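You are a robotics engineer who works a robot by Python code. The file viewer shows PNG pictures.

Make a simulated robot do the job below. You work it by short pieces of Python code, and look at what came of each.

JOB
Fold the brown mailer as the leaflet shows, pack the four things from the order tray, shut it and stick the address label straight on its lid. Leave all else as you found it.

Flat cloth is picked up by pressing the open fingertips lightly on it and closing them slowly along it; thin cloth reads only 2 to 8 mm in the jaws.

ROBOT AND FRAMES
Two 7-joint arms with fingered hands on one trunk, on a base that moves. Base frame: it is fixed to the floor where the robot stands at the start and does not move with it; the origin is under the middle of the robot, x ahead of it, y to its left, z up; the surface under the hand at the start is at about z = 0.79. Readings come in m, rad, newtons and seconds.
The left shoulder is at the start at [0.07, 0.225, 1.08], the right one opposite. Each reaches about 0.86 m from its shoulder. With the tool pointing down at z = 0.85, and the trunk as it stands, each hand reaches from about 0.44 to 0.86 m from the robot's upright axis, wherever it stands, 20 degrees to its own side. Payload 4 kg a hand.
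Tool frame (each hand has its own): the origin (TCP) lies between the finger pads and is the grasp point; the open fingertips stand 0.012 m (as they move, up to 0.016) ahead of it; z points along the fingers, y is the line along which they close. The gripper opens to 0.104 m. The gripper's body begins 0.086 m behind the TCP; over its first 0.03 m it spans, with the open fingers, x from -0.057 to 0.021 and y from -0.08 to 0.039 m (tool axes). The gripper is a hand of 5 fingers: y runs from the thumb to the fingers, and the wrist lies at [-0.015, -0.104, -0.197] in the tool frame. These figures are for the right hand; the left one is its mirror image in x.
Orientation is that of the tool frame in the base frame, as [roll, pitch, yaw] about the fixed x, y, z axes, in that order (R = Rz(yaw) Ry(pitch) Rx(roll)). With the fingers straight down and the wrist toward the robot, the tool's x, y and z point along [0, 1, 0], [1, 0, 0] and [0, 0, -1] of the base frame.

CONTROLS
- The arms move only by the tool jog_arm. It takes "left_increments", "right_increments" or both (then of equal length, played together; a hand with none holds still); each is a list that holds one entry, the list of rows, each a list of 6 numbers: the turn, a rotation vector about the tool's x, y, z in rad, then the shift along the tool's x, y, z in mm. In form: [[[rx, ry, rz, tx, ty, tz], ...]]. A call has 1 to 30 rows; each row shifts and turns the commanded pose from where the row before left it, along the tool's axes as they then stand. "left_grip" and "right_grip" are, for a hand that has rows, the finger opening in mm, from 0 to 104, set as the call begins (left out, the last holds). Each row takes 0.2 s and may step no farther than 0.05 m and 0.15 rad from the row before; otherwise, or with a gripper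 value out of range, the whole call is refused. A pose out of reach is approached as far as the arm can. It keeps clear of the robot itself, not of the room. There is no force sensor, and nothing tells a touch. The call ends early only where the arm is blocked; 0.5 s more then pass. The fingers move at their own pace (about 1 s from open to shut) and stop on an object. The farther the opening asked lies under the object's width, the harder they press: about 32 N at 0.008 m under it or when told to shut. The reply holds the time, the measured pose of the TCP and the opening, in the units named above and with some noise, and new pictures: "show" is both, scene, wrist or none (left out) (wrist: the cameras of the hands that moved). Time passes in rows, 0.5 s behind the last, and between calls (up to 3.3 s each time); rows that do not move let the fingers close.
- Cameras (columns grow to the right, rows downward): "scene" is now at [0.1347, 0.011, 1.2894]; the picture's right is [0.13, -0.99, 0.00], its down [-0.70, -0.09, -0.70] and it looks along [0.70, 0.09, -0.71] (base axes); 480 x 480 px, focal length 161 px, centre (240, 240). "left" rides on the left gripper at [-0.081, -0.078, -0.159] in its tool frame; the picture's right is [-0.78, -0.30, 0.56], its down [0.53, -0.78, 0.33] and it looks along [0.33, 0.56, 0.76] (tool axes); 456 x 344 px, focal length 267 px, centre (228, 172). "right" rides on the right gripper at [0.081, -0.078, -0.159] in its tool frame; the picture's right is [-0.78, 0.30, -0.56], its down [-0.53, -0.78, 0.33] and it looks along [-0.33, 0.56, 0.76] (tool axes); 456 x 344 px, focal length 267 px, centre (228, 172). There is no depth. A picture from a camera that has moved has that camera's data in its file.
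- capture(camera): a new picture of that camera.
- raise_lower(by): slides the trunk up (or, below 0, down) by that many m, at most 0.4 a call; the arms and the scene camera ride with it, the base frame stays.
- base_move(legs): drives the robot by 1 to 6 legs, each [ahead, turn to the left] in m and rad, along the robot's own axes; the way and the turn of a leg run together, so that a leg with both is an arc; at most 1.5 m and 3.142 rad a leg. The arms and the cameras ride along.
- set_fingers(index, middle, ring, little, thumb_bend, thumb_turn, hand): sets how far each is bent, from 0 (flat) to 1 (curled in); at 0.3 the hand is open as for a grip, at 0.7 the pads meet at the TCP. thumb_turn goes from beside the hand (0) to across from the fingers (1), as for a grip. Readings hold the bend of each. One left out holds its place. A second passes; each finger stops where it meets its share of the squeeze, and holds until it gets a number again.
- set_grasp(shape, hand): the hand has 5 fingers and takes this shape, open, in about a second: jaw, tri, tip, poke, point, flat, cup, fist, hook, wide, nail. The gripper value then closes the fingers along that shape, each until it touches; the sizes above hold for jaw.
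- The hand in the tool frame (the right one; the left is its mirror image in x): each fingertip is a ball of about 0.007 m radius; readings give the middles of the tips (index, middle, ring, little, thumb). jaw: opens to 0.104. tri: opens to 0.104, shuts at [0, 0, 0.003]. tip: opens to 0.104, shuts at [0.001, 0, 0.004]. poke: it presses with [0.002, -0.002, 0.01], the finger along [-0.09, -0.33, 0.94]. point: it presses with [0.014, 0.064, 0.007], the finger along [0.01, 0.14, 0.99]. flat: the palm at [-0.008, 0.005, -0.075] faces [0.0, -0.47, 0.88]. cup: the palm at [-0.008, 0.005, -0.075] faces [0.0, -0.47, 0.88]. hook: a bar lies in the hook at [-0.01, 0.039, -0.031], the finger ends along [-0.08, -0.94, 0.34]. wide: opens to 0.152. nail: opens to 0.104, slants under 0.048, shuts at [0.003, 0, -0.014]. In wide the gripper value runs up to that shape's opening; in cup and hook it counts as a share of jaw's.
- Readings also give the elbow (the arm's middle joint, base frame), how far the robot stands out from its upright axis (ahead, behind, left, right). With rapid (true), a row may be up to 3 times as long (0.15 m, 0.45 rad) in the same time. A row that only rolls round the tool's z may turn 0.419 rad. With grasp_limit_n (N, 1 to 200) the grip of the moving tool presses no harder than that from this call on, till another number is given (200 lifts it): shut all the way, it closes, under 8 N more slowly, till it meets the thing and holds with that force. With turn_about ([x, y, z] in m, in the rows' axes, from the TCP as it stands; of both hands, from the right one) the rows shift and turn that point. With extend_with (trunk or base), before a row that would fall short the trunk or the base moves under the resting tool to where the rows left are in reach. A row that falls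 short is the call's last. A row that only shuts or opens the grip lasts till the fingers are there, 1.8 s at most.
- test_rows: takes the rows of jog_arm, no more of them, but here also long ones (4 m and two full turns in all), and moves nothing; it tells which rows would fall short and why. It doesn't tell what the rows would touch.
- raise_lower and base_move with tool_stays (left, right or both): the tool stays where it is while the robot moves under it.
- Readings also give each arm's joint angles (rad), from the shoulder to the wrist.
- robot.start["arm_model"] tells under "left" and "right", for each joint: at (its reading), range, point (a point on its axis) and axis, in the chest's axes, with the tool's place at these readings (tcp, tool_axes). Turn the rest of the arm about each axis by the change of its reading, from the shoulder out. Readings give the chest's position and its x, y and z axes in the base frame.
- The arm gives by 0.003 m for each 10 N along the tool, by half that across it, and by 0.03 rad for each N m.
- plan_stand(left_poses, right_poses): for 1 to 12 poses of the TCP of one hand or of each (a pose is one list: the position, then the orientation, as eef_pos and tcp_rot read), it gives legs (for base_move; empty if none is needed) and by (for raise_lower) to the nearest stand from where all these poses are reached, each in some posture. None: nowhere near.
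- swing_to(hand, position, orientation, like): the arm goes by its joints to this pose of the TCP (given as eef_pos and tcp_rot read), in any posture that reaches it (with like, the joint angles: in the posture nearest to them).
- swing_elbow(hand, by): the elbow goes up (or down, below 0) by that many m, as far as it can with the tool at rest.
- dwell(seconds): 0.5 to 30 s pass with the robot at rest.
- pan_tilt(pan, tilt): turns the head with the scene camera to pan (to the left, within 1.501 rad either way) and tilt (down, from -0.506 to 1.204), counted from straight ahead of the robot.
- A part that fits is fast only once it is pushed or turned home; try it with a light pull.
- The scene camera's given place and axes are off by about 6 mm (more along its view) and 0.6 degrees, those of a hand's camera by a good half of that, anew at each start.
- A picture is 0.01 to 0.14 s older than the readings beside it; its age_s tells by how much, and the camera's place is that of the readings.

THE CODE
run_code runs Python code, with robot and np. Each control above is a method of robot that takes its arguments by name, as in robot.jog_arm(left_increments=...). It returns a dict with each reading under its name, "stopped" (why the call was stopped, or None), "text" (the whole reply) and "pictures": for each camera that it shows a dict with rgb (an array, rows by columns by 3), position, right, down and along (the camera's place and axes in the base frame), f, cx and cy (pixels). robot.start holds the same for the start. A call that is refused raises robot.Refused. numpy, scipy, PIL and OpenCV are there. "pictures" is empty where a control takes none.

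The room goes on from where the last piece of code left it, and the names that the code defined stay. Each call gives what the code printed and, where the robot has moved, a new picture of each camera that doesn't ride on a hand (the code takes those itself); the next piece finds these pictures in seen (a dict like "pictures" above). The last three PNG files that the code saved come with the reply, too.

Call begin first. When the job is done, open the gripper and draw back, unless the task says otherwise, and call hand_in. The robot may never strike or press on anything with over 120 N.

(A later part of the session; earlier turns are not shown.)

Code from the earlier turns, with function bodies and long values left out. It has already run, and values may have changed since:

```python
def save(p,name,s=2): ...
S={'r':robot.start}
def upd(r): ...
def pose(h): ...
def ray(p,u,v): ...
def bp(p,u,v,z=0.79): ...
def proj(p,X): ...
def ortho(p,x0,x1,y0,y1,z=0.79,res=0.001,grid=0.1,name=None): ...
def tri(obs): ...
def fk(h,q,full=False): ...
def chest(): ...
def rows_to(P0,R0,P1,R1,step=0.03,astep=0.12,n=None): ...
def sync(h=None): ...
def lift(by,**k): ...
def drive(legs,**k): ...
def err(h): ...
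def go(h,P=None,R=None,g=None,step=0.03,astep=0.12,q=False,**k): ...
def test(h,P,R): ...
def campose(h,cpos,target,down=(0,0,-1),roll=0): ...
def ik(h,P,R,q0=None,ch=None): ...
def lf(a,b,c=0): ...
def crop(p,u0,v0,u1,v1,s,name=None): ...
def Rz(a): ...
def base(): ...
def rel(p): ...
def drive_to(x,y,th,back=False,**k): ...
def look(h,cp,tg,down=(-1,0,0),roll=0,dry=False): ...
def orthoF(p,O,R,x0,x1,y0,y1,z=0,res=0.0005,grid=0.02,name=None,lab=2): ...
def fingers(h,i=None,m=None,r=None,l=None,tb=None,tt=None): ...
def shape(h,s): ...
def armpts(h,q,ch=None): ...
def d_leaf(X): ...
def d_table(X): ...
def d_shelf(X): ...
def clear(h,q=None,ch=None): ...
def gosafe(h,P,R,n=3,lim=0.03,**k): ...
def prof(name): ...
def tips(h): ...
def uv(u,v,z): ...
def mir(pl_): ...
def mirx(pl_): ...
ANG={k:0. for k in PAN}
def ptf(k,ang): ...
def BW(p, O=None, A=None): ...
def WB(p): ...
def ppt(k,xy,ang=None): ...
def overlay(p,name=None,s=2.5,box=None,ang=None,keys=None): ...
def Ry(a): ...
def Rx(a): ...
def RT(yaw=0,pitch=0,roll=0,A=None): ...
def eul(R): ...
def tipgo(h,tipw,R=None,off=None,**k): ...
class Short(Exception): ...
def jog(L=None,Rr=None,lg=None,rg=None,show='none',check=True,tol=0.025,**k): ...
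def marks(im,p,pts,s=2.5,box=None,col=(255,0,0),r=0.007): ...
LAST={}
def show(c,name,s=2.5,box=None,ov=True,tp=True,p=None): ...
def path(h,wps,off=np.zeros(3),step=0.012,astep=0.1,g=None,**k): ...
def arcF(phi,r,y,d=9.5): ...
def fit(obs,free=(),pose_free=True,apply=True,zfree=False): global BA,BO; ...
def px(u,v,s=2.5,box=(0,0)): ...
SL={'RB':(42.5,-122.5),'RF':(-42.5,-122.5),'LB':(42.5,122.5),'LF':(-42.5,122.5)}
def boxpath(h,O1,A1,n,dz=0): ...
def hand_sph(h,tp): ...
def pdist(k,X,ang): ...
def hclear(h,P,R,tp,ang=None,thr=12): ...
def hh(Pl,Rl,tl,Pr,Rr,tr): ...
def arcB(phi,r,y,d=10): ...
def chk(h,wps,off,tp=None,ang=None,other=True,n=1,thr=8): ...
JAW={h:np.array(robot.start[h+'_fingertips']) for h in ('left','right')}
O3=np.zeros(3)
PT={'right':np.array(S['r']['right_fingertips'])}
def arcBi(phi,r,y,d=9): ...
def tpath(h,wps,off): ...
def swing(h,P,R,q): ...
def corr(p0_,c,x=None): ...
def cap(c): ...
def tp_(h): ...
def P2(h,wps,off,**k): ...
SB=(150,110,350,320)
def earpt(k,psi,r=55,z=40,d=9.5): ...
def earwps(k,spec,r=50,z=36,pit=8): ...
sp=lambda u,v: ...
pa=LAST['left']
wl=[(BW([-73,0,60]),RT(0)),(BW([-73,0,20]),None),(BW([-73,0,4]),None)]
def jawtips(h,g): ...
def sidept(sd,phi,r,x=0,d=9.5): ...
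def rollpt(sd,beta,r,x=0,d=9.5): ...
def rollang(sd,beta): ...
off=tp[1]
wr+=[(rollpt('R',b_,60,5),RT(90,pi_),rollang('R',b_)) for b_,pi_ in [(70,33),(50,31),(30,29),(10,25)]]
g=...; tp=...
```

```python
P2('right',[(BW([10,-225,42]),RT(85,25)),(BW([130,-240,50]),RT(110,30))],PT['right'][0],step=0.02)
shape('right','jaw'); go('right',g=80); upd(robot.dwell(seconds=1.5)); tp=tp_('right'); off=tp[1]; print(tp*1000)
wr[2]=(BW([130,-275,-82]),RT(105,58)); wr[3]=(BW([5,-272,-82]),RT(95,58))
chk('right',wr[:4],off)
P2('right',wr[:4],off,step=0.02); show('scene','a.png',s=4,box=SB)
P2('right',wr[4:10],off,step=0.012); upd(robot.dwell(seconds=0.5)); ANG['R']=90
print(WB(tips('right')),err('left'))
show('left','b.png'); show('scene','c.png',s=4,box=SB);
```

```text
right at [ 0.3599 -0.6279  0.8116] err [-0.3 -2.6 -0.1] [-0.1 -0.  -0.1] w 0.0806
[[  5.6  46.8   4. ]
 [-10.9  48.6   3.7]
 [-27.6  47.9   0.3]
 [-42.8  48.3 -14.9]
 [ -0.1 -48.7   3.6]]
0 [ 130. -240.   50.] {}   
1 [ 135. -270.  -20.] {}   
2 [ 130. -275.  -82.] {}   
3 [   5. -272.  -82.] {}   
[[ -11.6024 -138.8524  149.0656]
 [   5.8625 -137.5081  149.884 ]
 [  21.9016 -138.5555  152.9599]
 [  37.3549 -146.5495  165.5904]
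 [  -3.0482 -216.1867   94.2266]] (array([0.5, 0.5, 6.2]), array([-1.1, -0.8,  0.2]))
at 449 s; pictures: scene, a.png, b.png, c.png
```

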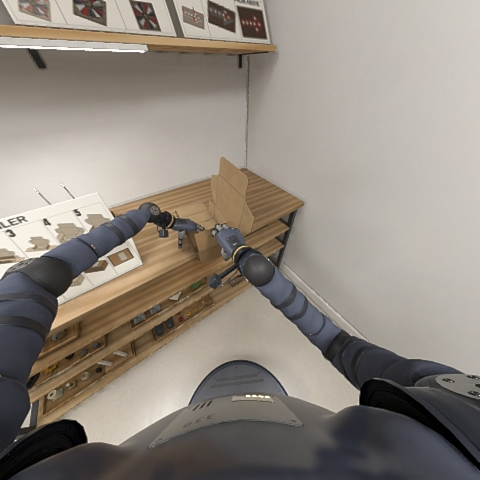

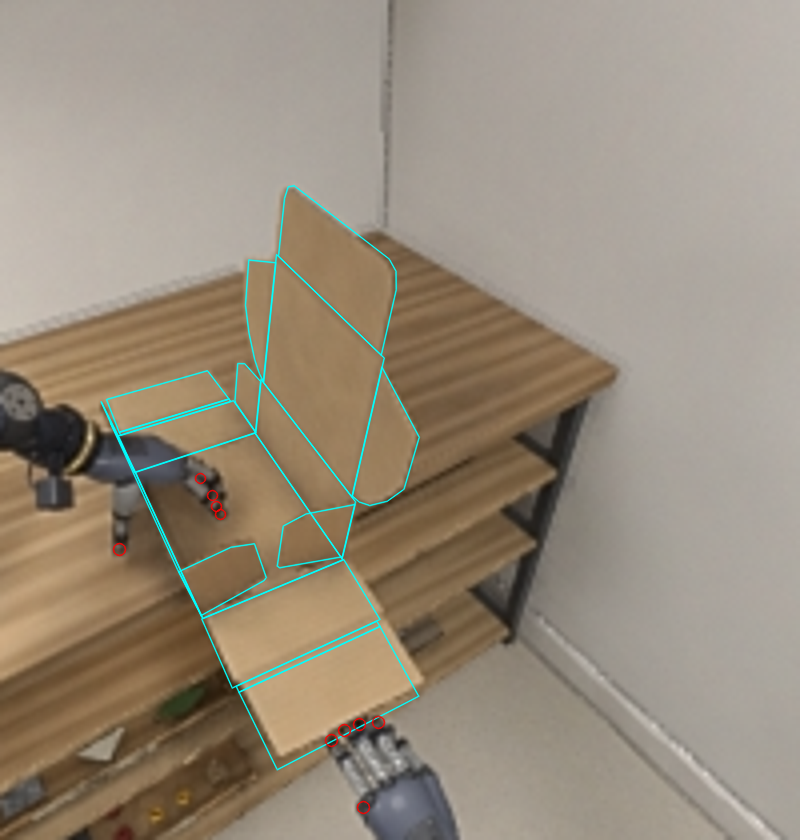

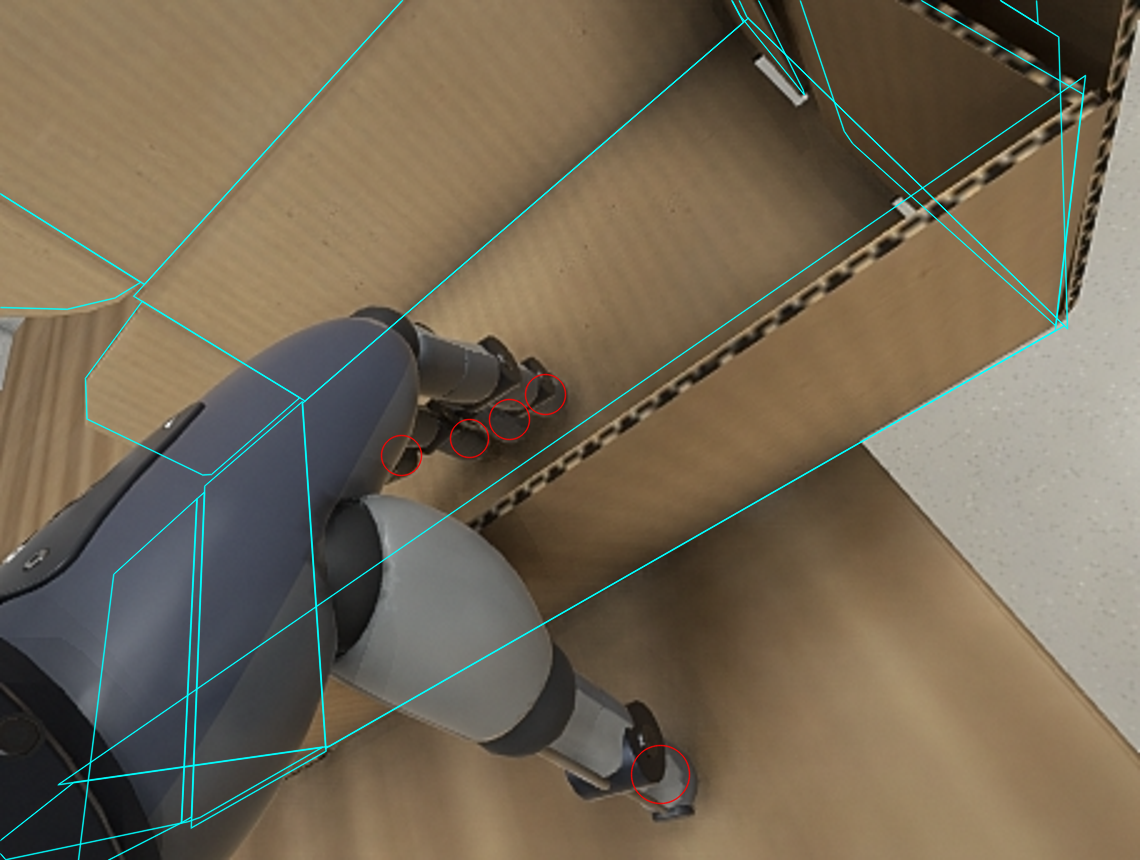

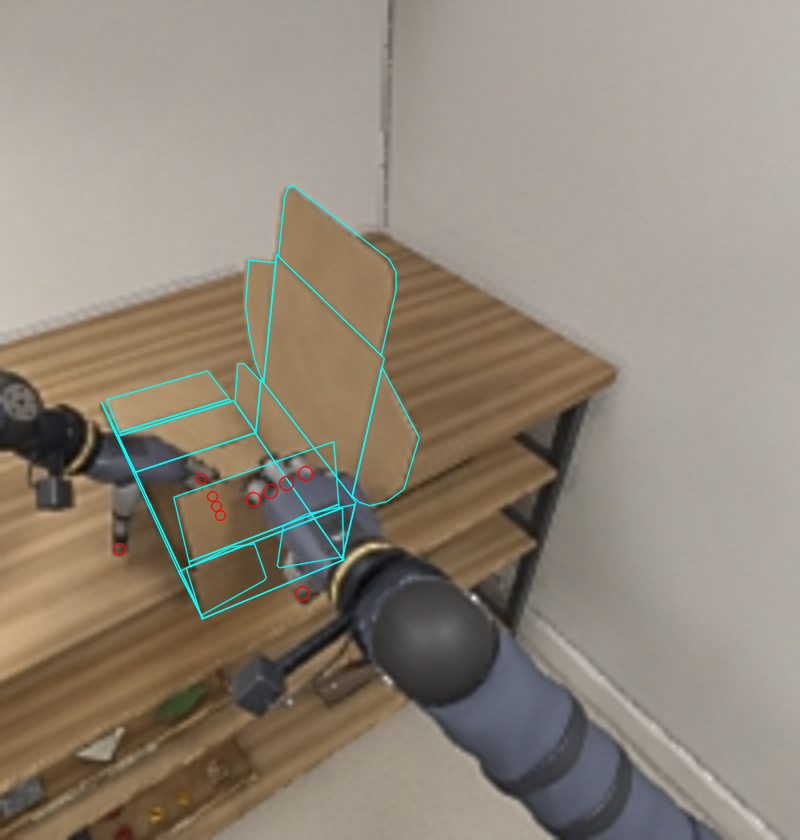

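```python
P2('right',wr[10:],off,step=0.01); ANG.update(rollang('R',10))
print(WB(tips('right')),err('left'),err('right'))
show('left','a.png'); show('right','b.png'); show('scene','c.png',s=4,box=SB);
```

```text
[[ -11.8478  -67.7473  108.268 ]
 [   6.2454  -67.4203  109.1935]
 [  22.2243  -68.3851  112.593 ]
 [  37.3404  -74.4854  126.6119]
 [  -4.7703 -154.3695   68.1332]] (array([0.5, 0.3, 5.6]), array([-1. , -0.8,  0.2])) (array([-0. , -0.8,  1.2]), array([-0.3, -0.4,  0.1]))
at 451 s; pictures: scene, a.png, b.png, c.png
```

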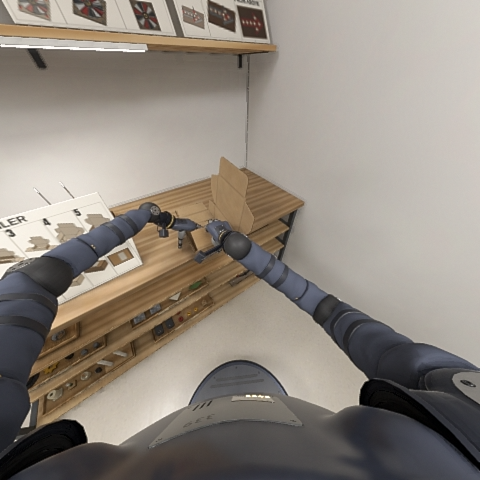

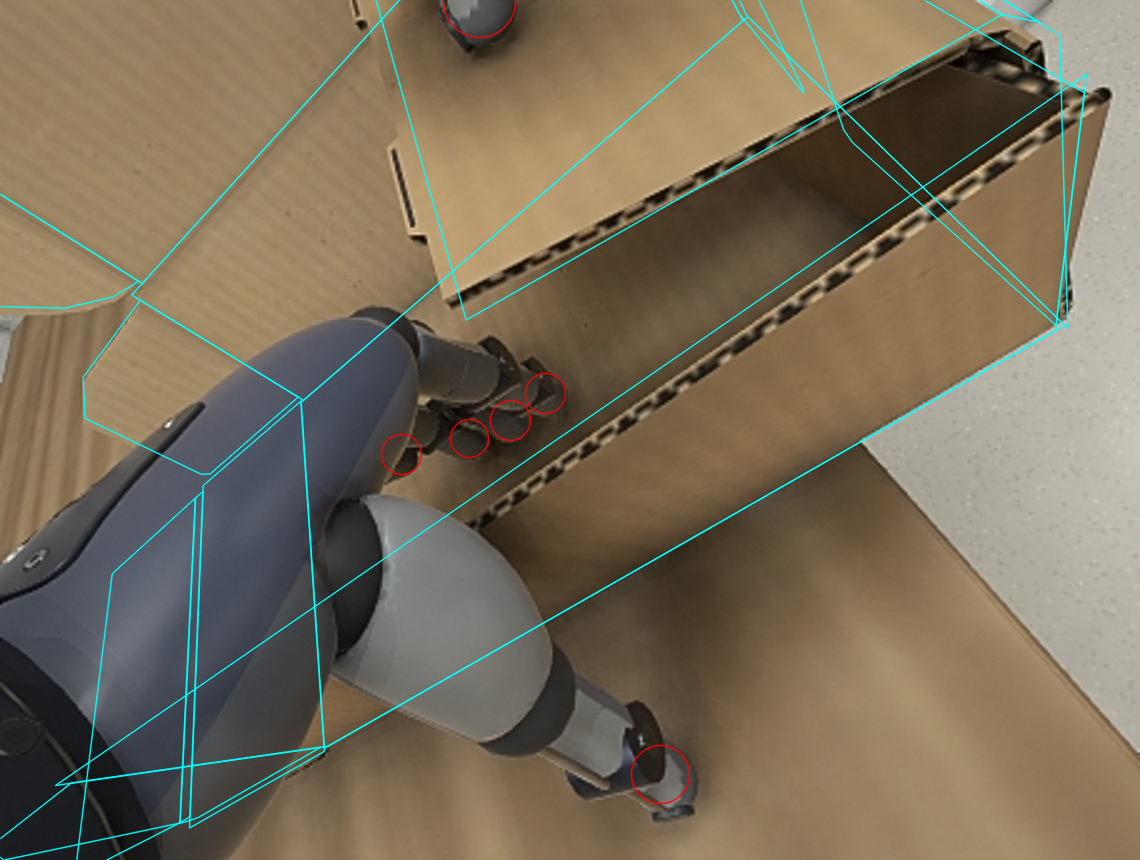

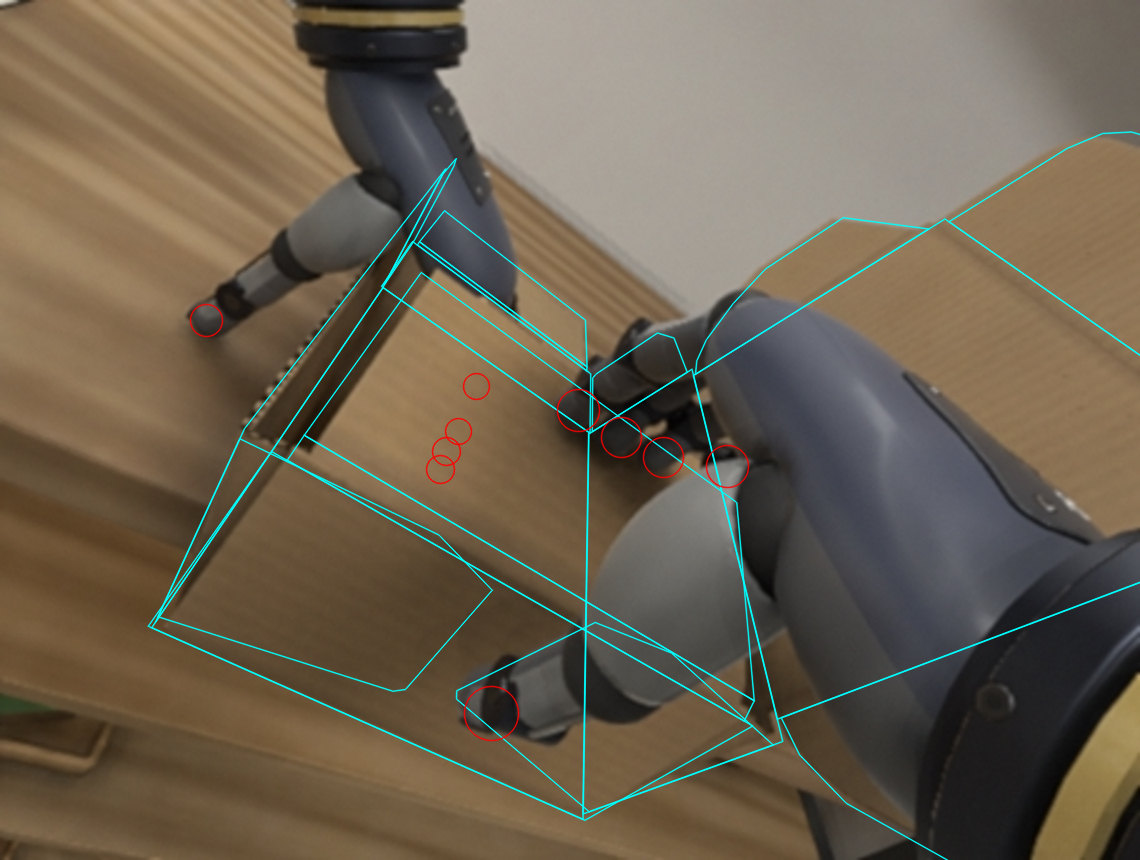

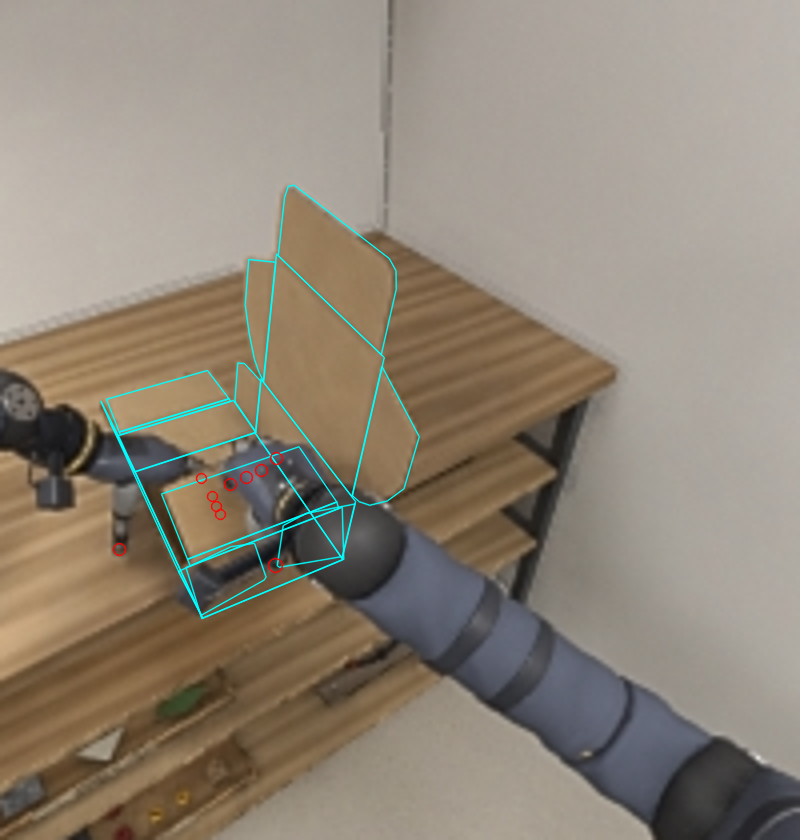

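```python
def rollstep(h,sd,b_,pi_,g,yaw,x=5,r=60,**k):
    tp=jawtips(h,g); R=RT(yaw,pi_); X=rollpt(sd,b_,r,x)
    path(h,[(X,R)],tp[1],step=0.006,astep=0.04,g=g,**k); ANG.update(rollang(sd,b_)); print(b_,WB(tips(h))[[1,4]].round(),err(h),S['r'][h+'_gripper_width'])
for b_,pi_,g in [(-5,22,70),(-25,15,65),(-50,8,50)]: rollstep('right','R',b_,pi_,g,90)
show('left','a.png'); show('right','b.png'); show('scene','c.png',s=4,box=SB);
```

```text
-5 [[   5.  -64.   94.]
 [  -6. -140.   63.]] (array([-0.7, -0.7,  2.7]), array([ 0. , -0.3,  0.2])) 0.069
-25 [[   4.  -62.   77.]
 [  -7. -141.   54.]] (array([1. , 0.6, 6.1]), array([ 0. , -0.9,  0.2])) 0.0674
-50 [[   5.  -66.   55.]
 [  -7. -136.   45.]] (array([1.5, 0.7, 6.9]), array([-0. , -1.1, -0. ])) 0.0555
at 455 s; pictures: scene, a.png, b.png, c.png
```

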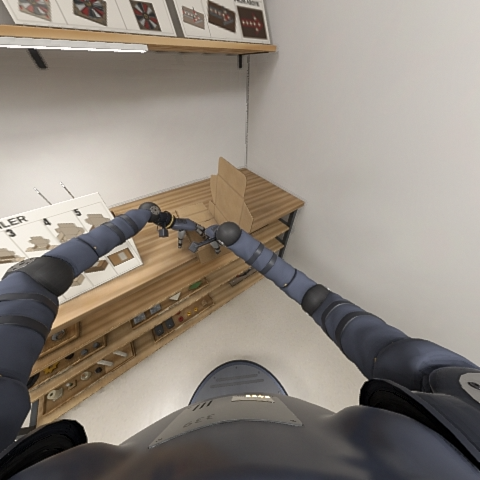

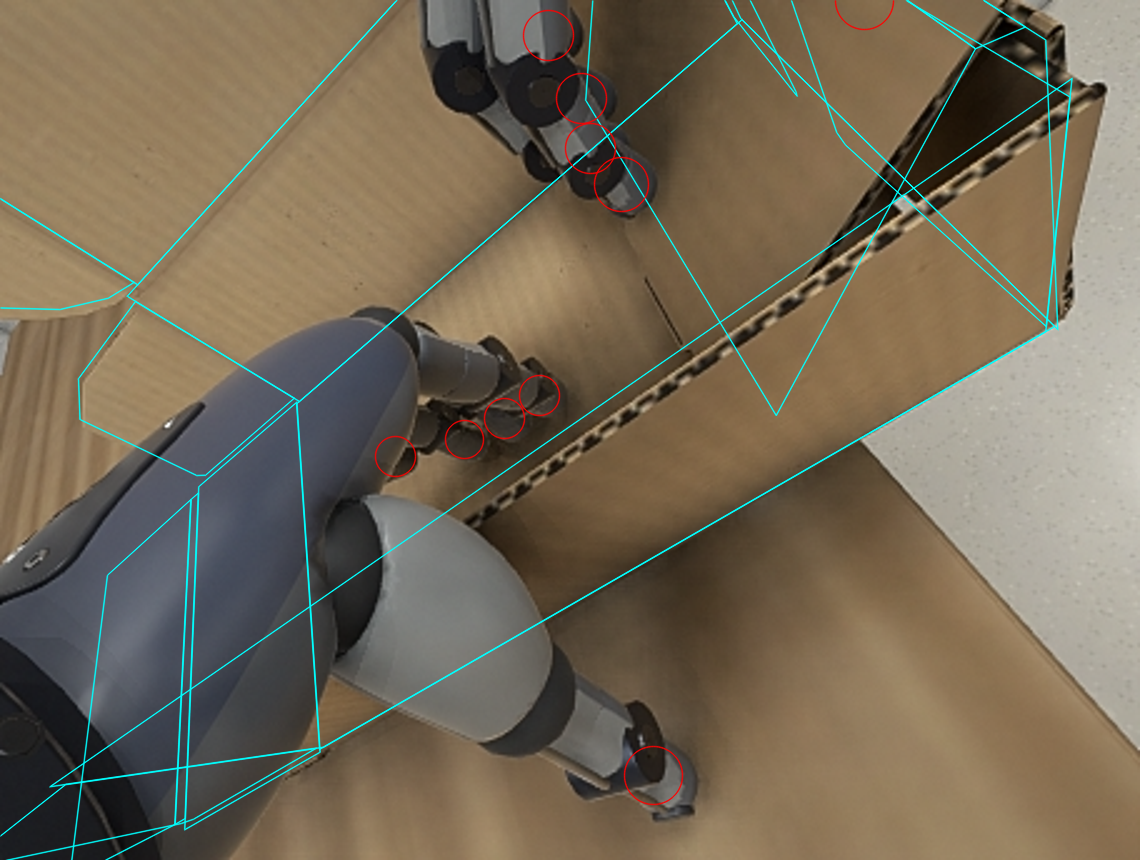

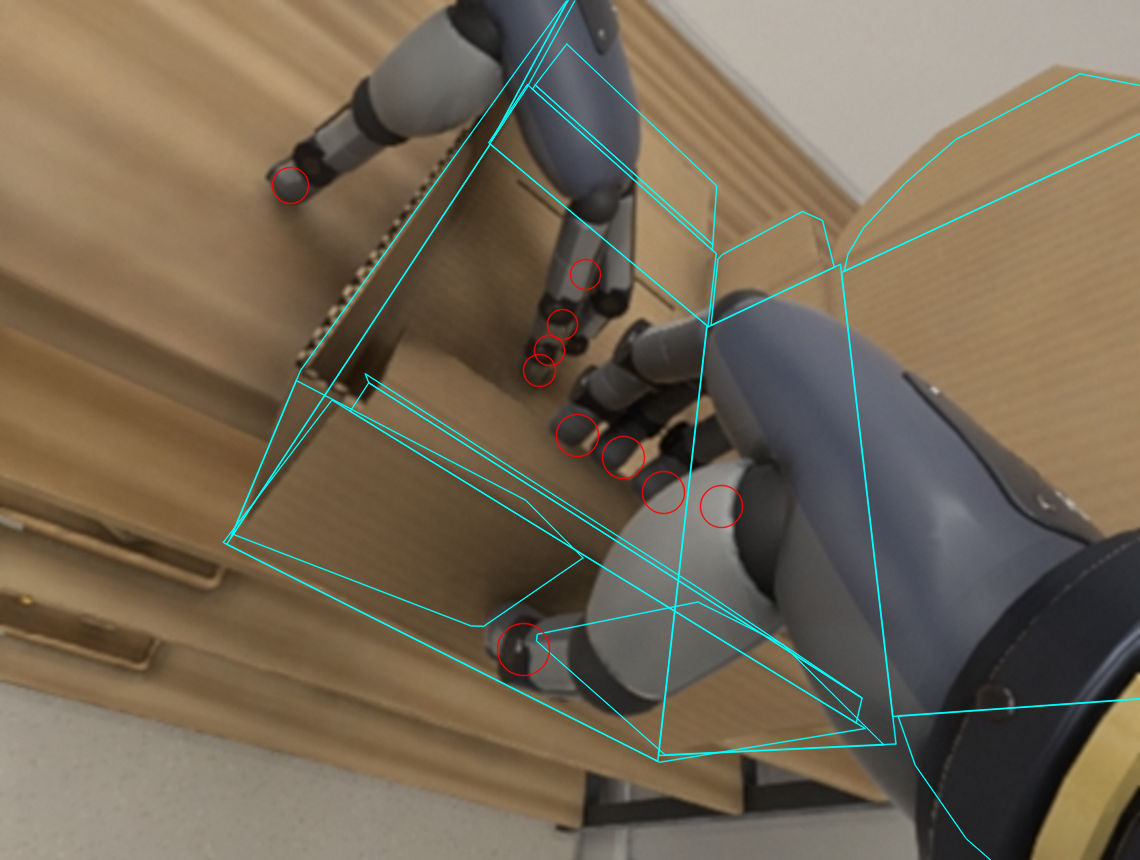

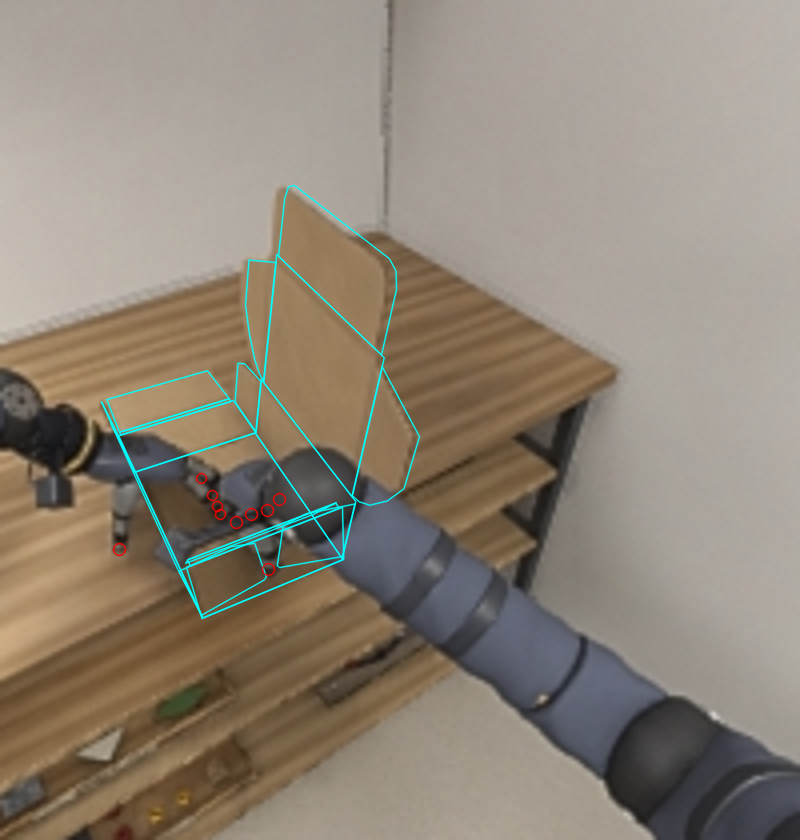

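```python
rollstep('right','R',-62,5,40,90); rollstep('right','R',-72,3,28,90); upd(robot.dwell(seconds=0.5)); print(WB(tips('right')).round(),S['r']['right_gripper_width'])
show('left','a.png'); show('right','b.png');
```

```text
-62 [[   4.  -69.   52.]
 [  -7. -137.   43.]] (array([ 2.6,  1.3, 12.6]), array([ 0.3, -2.1,  0.1])) 0.0559
-72 [[   4.  -67.   50.]
 [  -6. -137.   44.]] (array([ 4.7,  1.3, 16.3]), array([ 0.2, -3.1,  0. ])) 0.0557
[[ -12.  -70.   49.]
 [   4.  -68.   50.]
 [  20.  -71.   53.]
 [  36.  -76.   65.]
 [  -6. -138.   43.]] 0.056
at 457 s; pictures: scene, a.png, b.png
```

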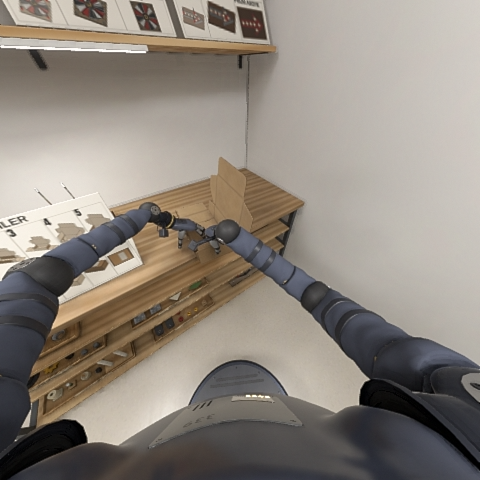

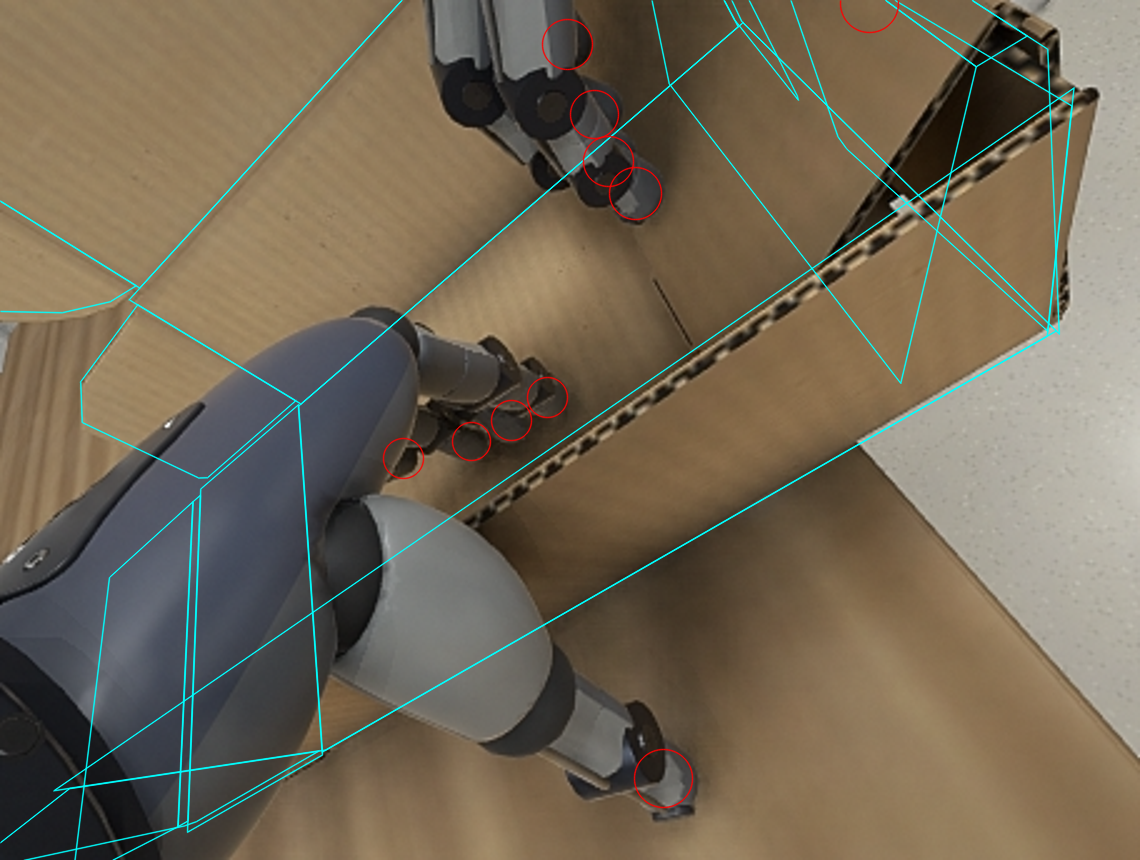

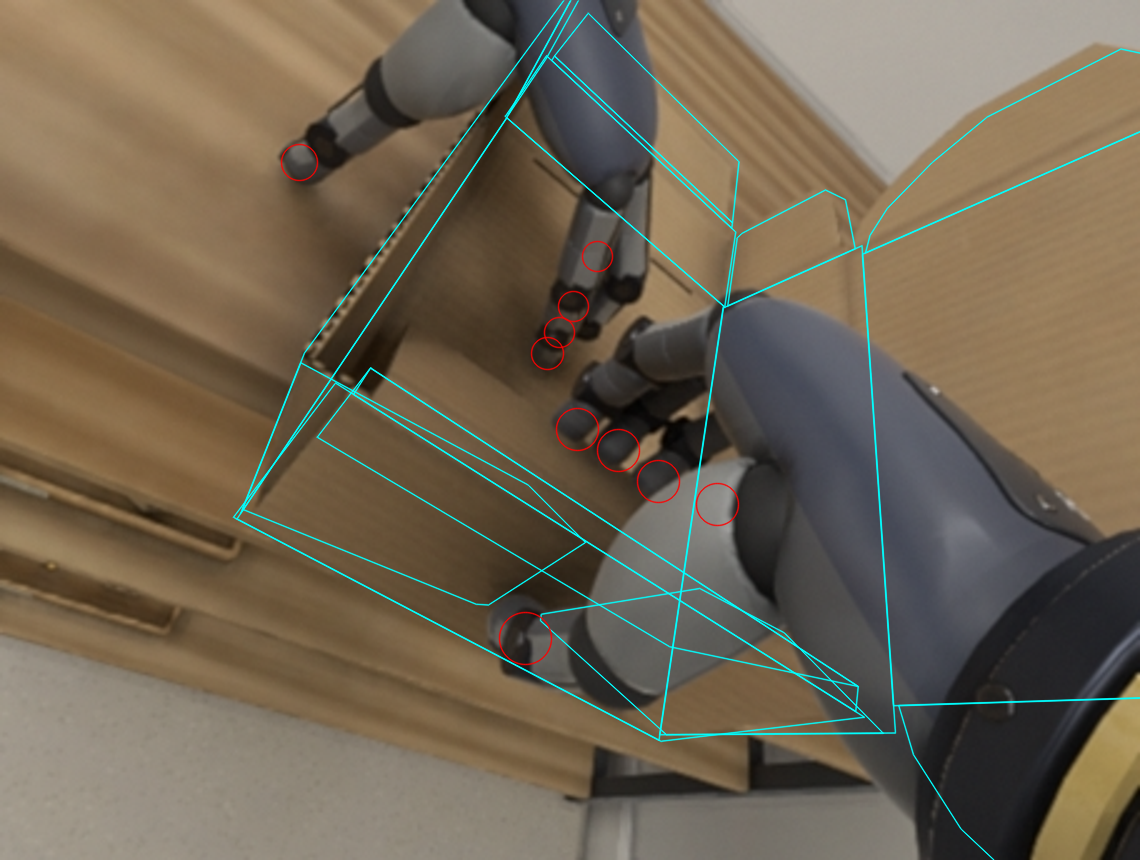

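```python
rollstep('right','R',-30,8,64,90); rollstep('right','R',-15,14,70,90)
show('left','a.png',ov=False); show('right','b.png',ov=False);
```

```text
-30 [[   5.  -65.   63.]
 [  -7. -143.   52.]] (array([ 0.9, -0.1, -1. ]), array([-0.4,  0. , -0.1])) 0.0629
-15 [[   5.  -63.   82.]
 [  -6. -146.   63.]] (array([-1.1, -1. ,  1.5]), array([-0.2,  0.2,  0.1])) 0.0699
at 460 s; pictures: scene, a.png, b.png
```

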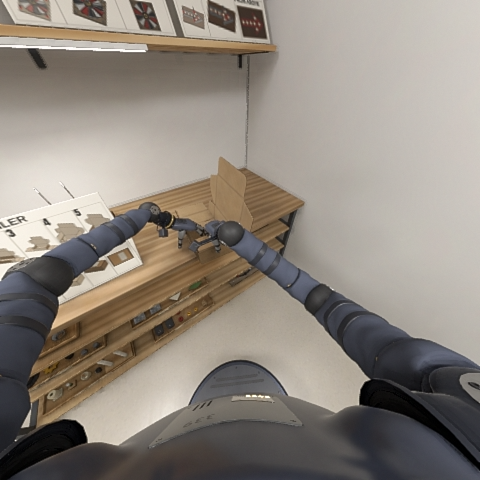

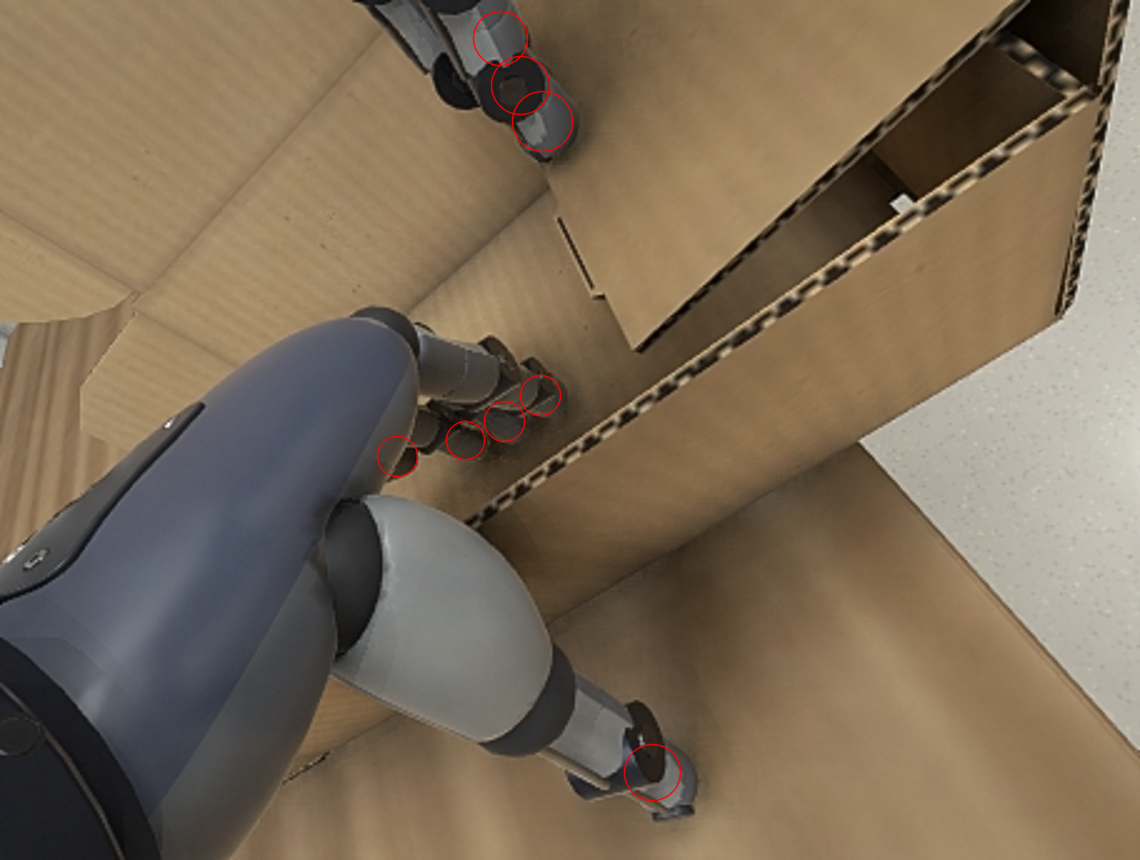

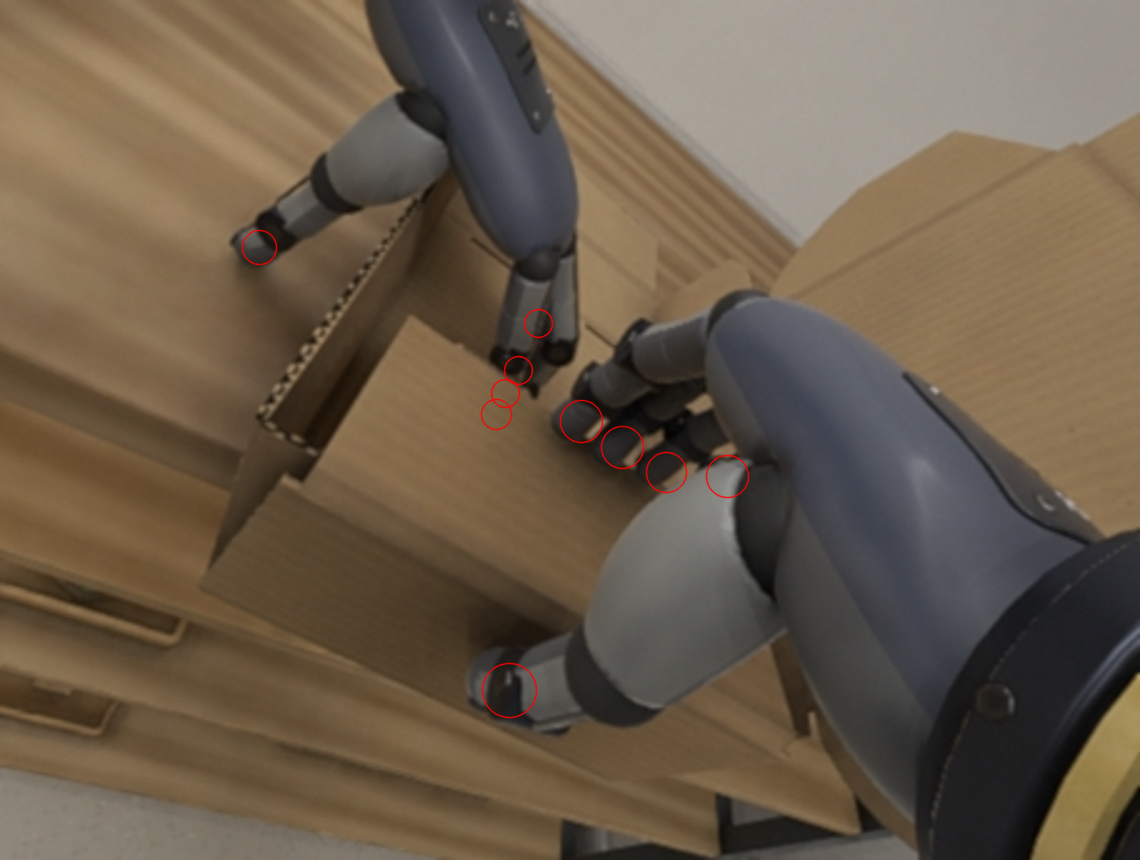

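```python
tp=jawtips('right',80)
path('right',[(BW([5,-85,115]),RT(90,20)),(BW([5,-130,160]),RT(90,15)),(BW([5,-190,190]),RT(90,5))],tp[1],step=0.01,g=80); upd(robot.dwell(seconds=1.0))
ANG.update(R=65,R1=40,R2=40)
show('left','a.png',ov=False); show('right','b.png',ov=False); show('scene','c.png',s=5,box=SB,ov=False);
```

```text
at 465 s; pictures: scene, a.png, b.png, c.png
```

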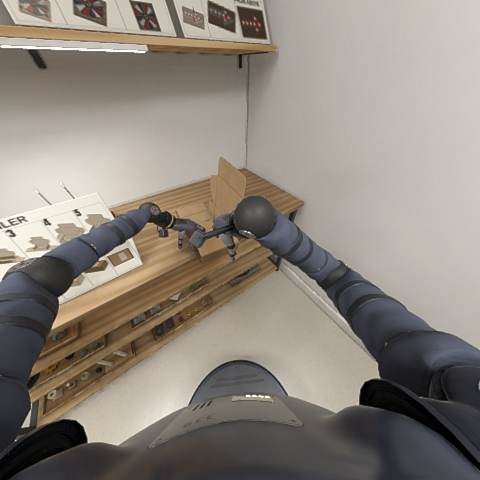

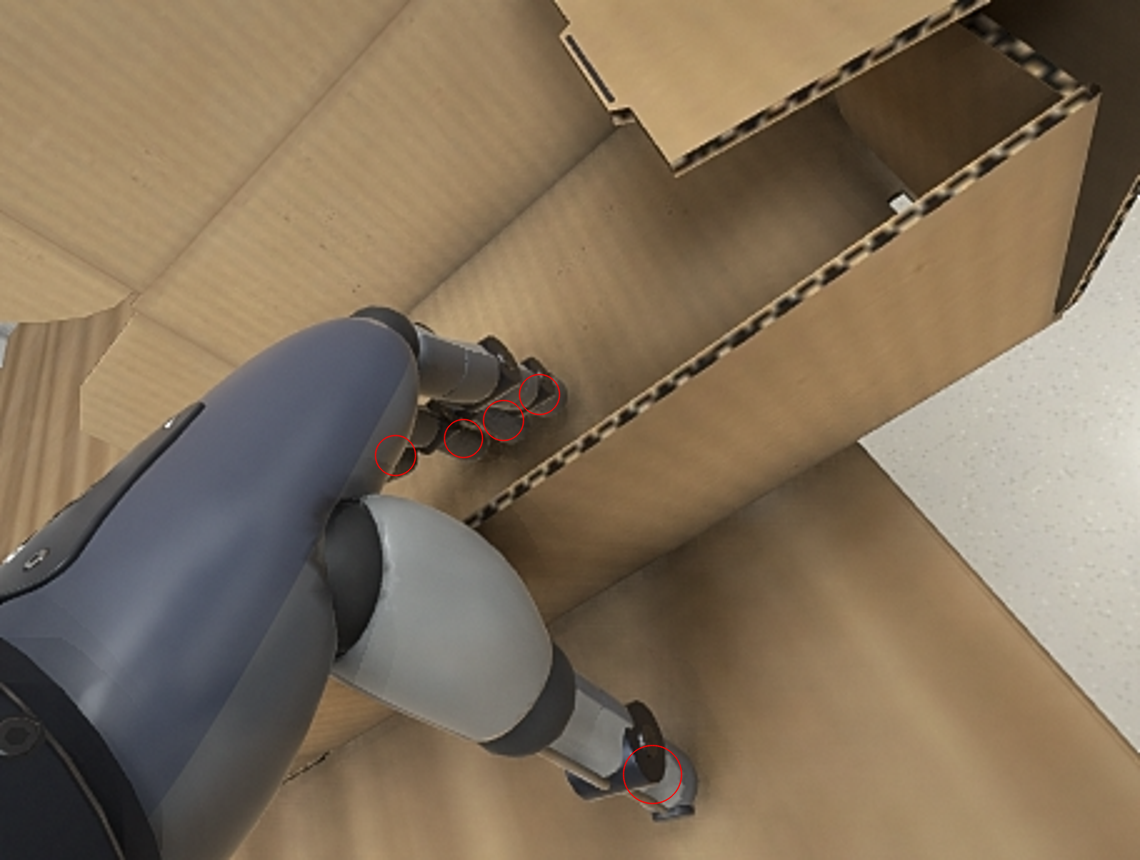

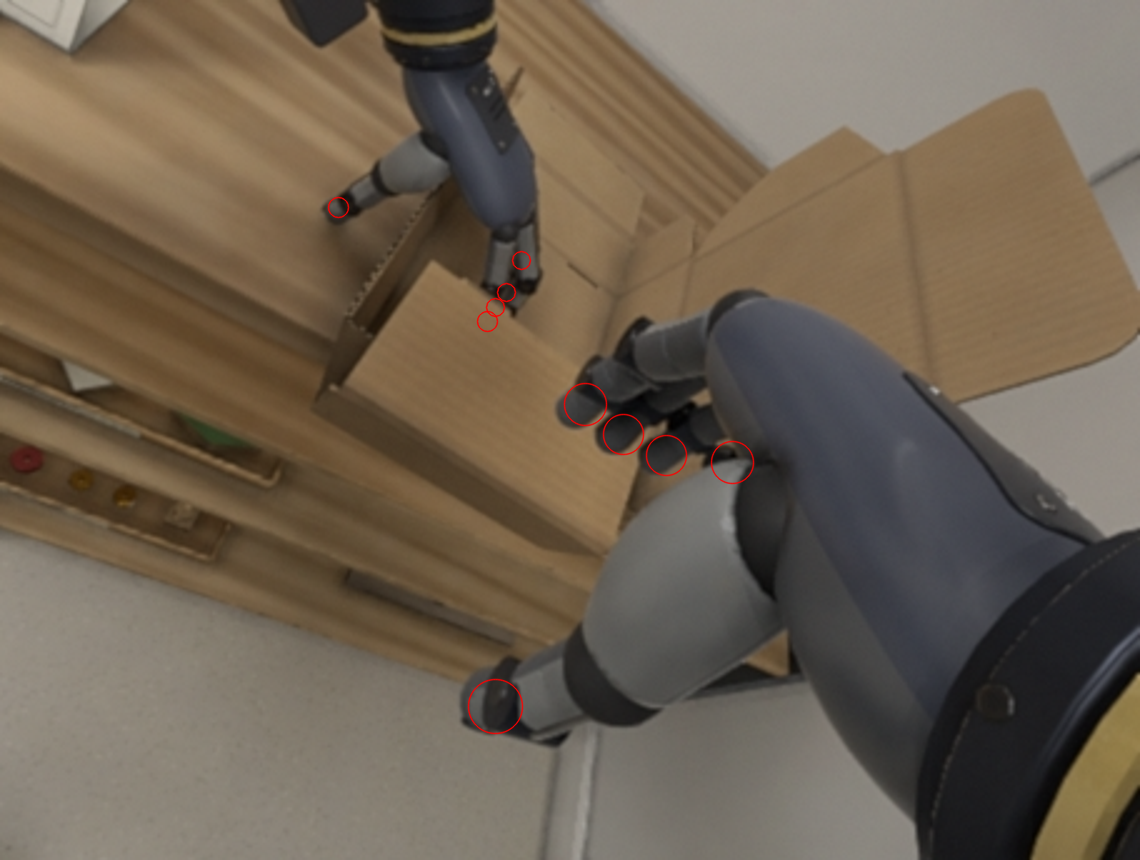

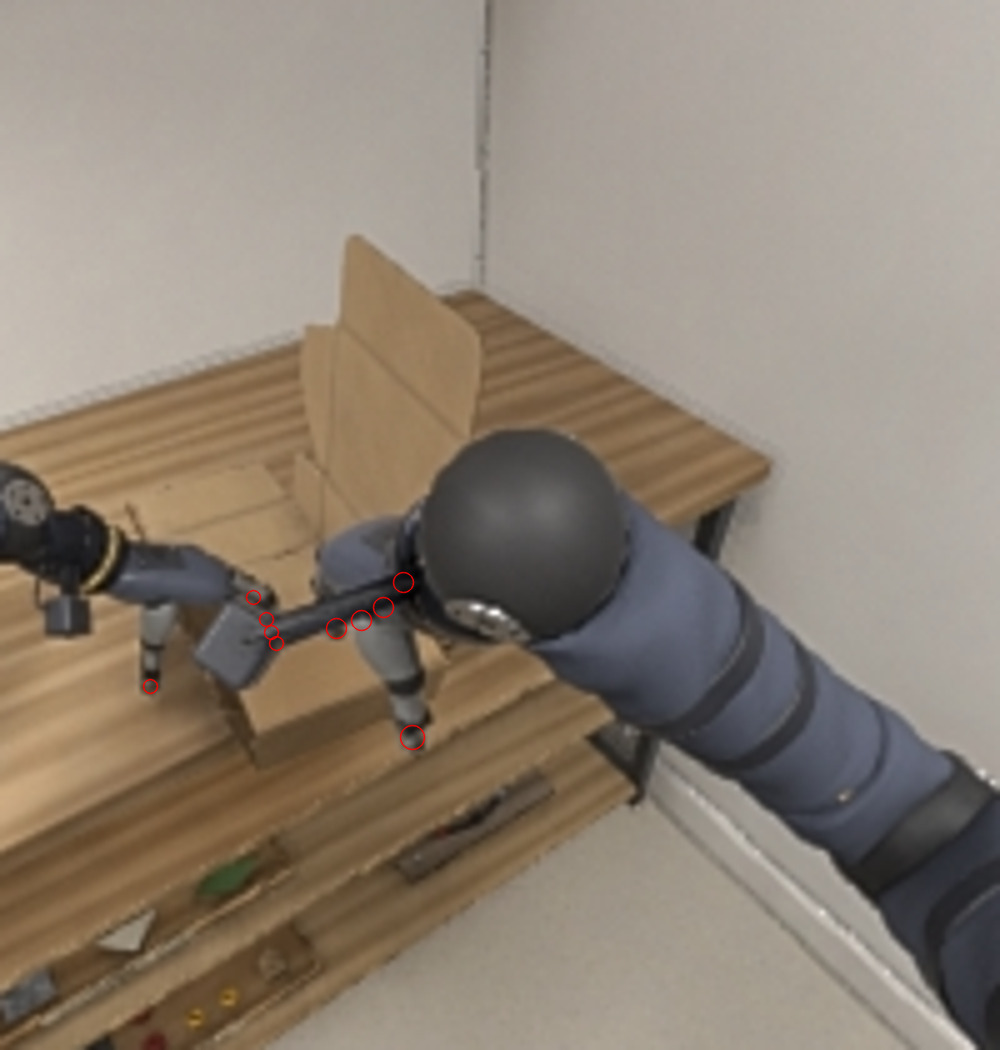

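```python
ANG.update(R=72,R1=50,R2=50,B=81)
path('right',[(BW([110,-250,170]),RT(105,10))],tp[1],step=0.02)
shape('right','point')
P,R=campose('right',BW([250,-330,170]),BW([130,-90,10]),roll=-0.3); print(WB(P),test('right',P,R)['text'][:100],hclear('right',P,R,PT['right'],thr=30))
go('right',P,R); upd(robot.dwell(seconds=0.5))
show('right','a.png',ov=False); show('right','b.png',p=LAST['right']);
```

```text
[ 191.7773 -195.0176   42.2664] every row is in reach
right fingertips at the last pose, as now bent (base frame): [[0.496, -0.591,  {}
right at [ 0.4553 -0.6363  0.8348] err [-0.3 -2.  -0.5] [-0.1 -0.2  0.1] w 0.0959
at 471 s; pictures: scene, a.png, b.png
```

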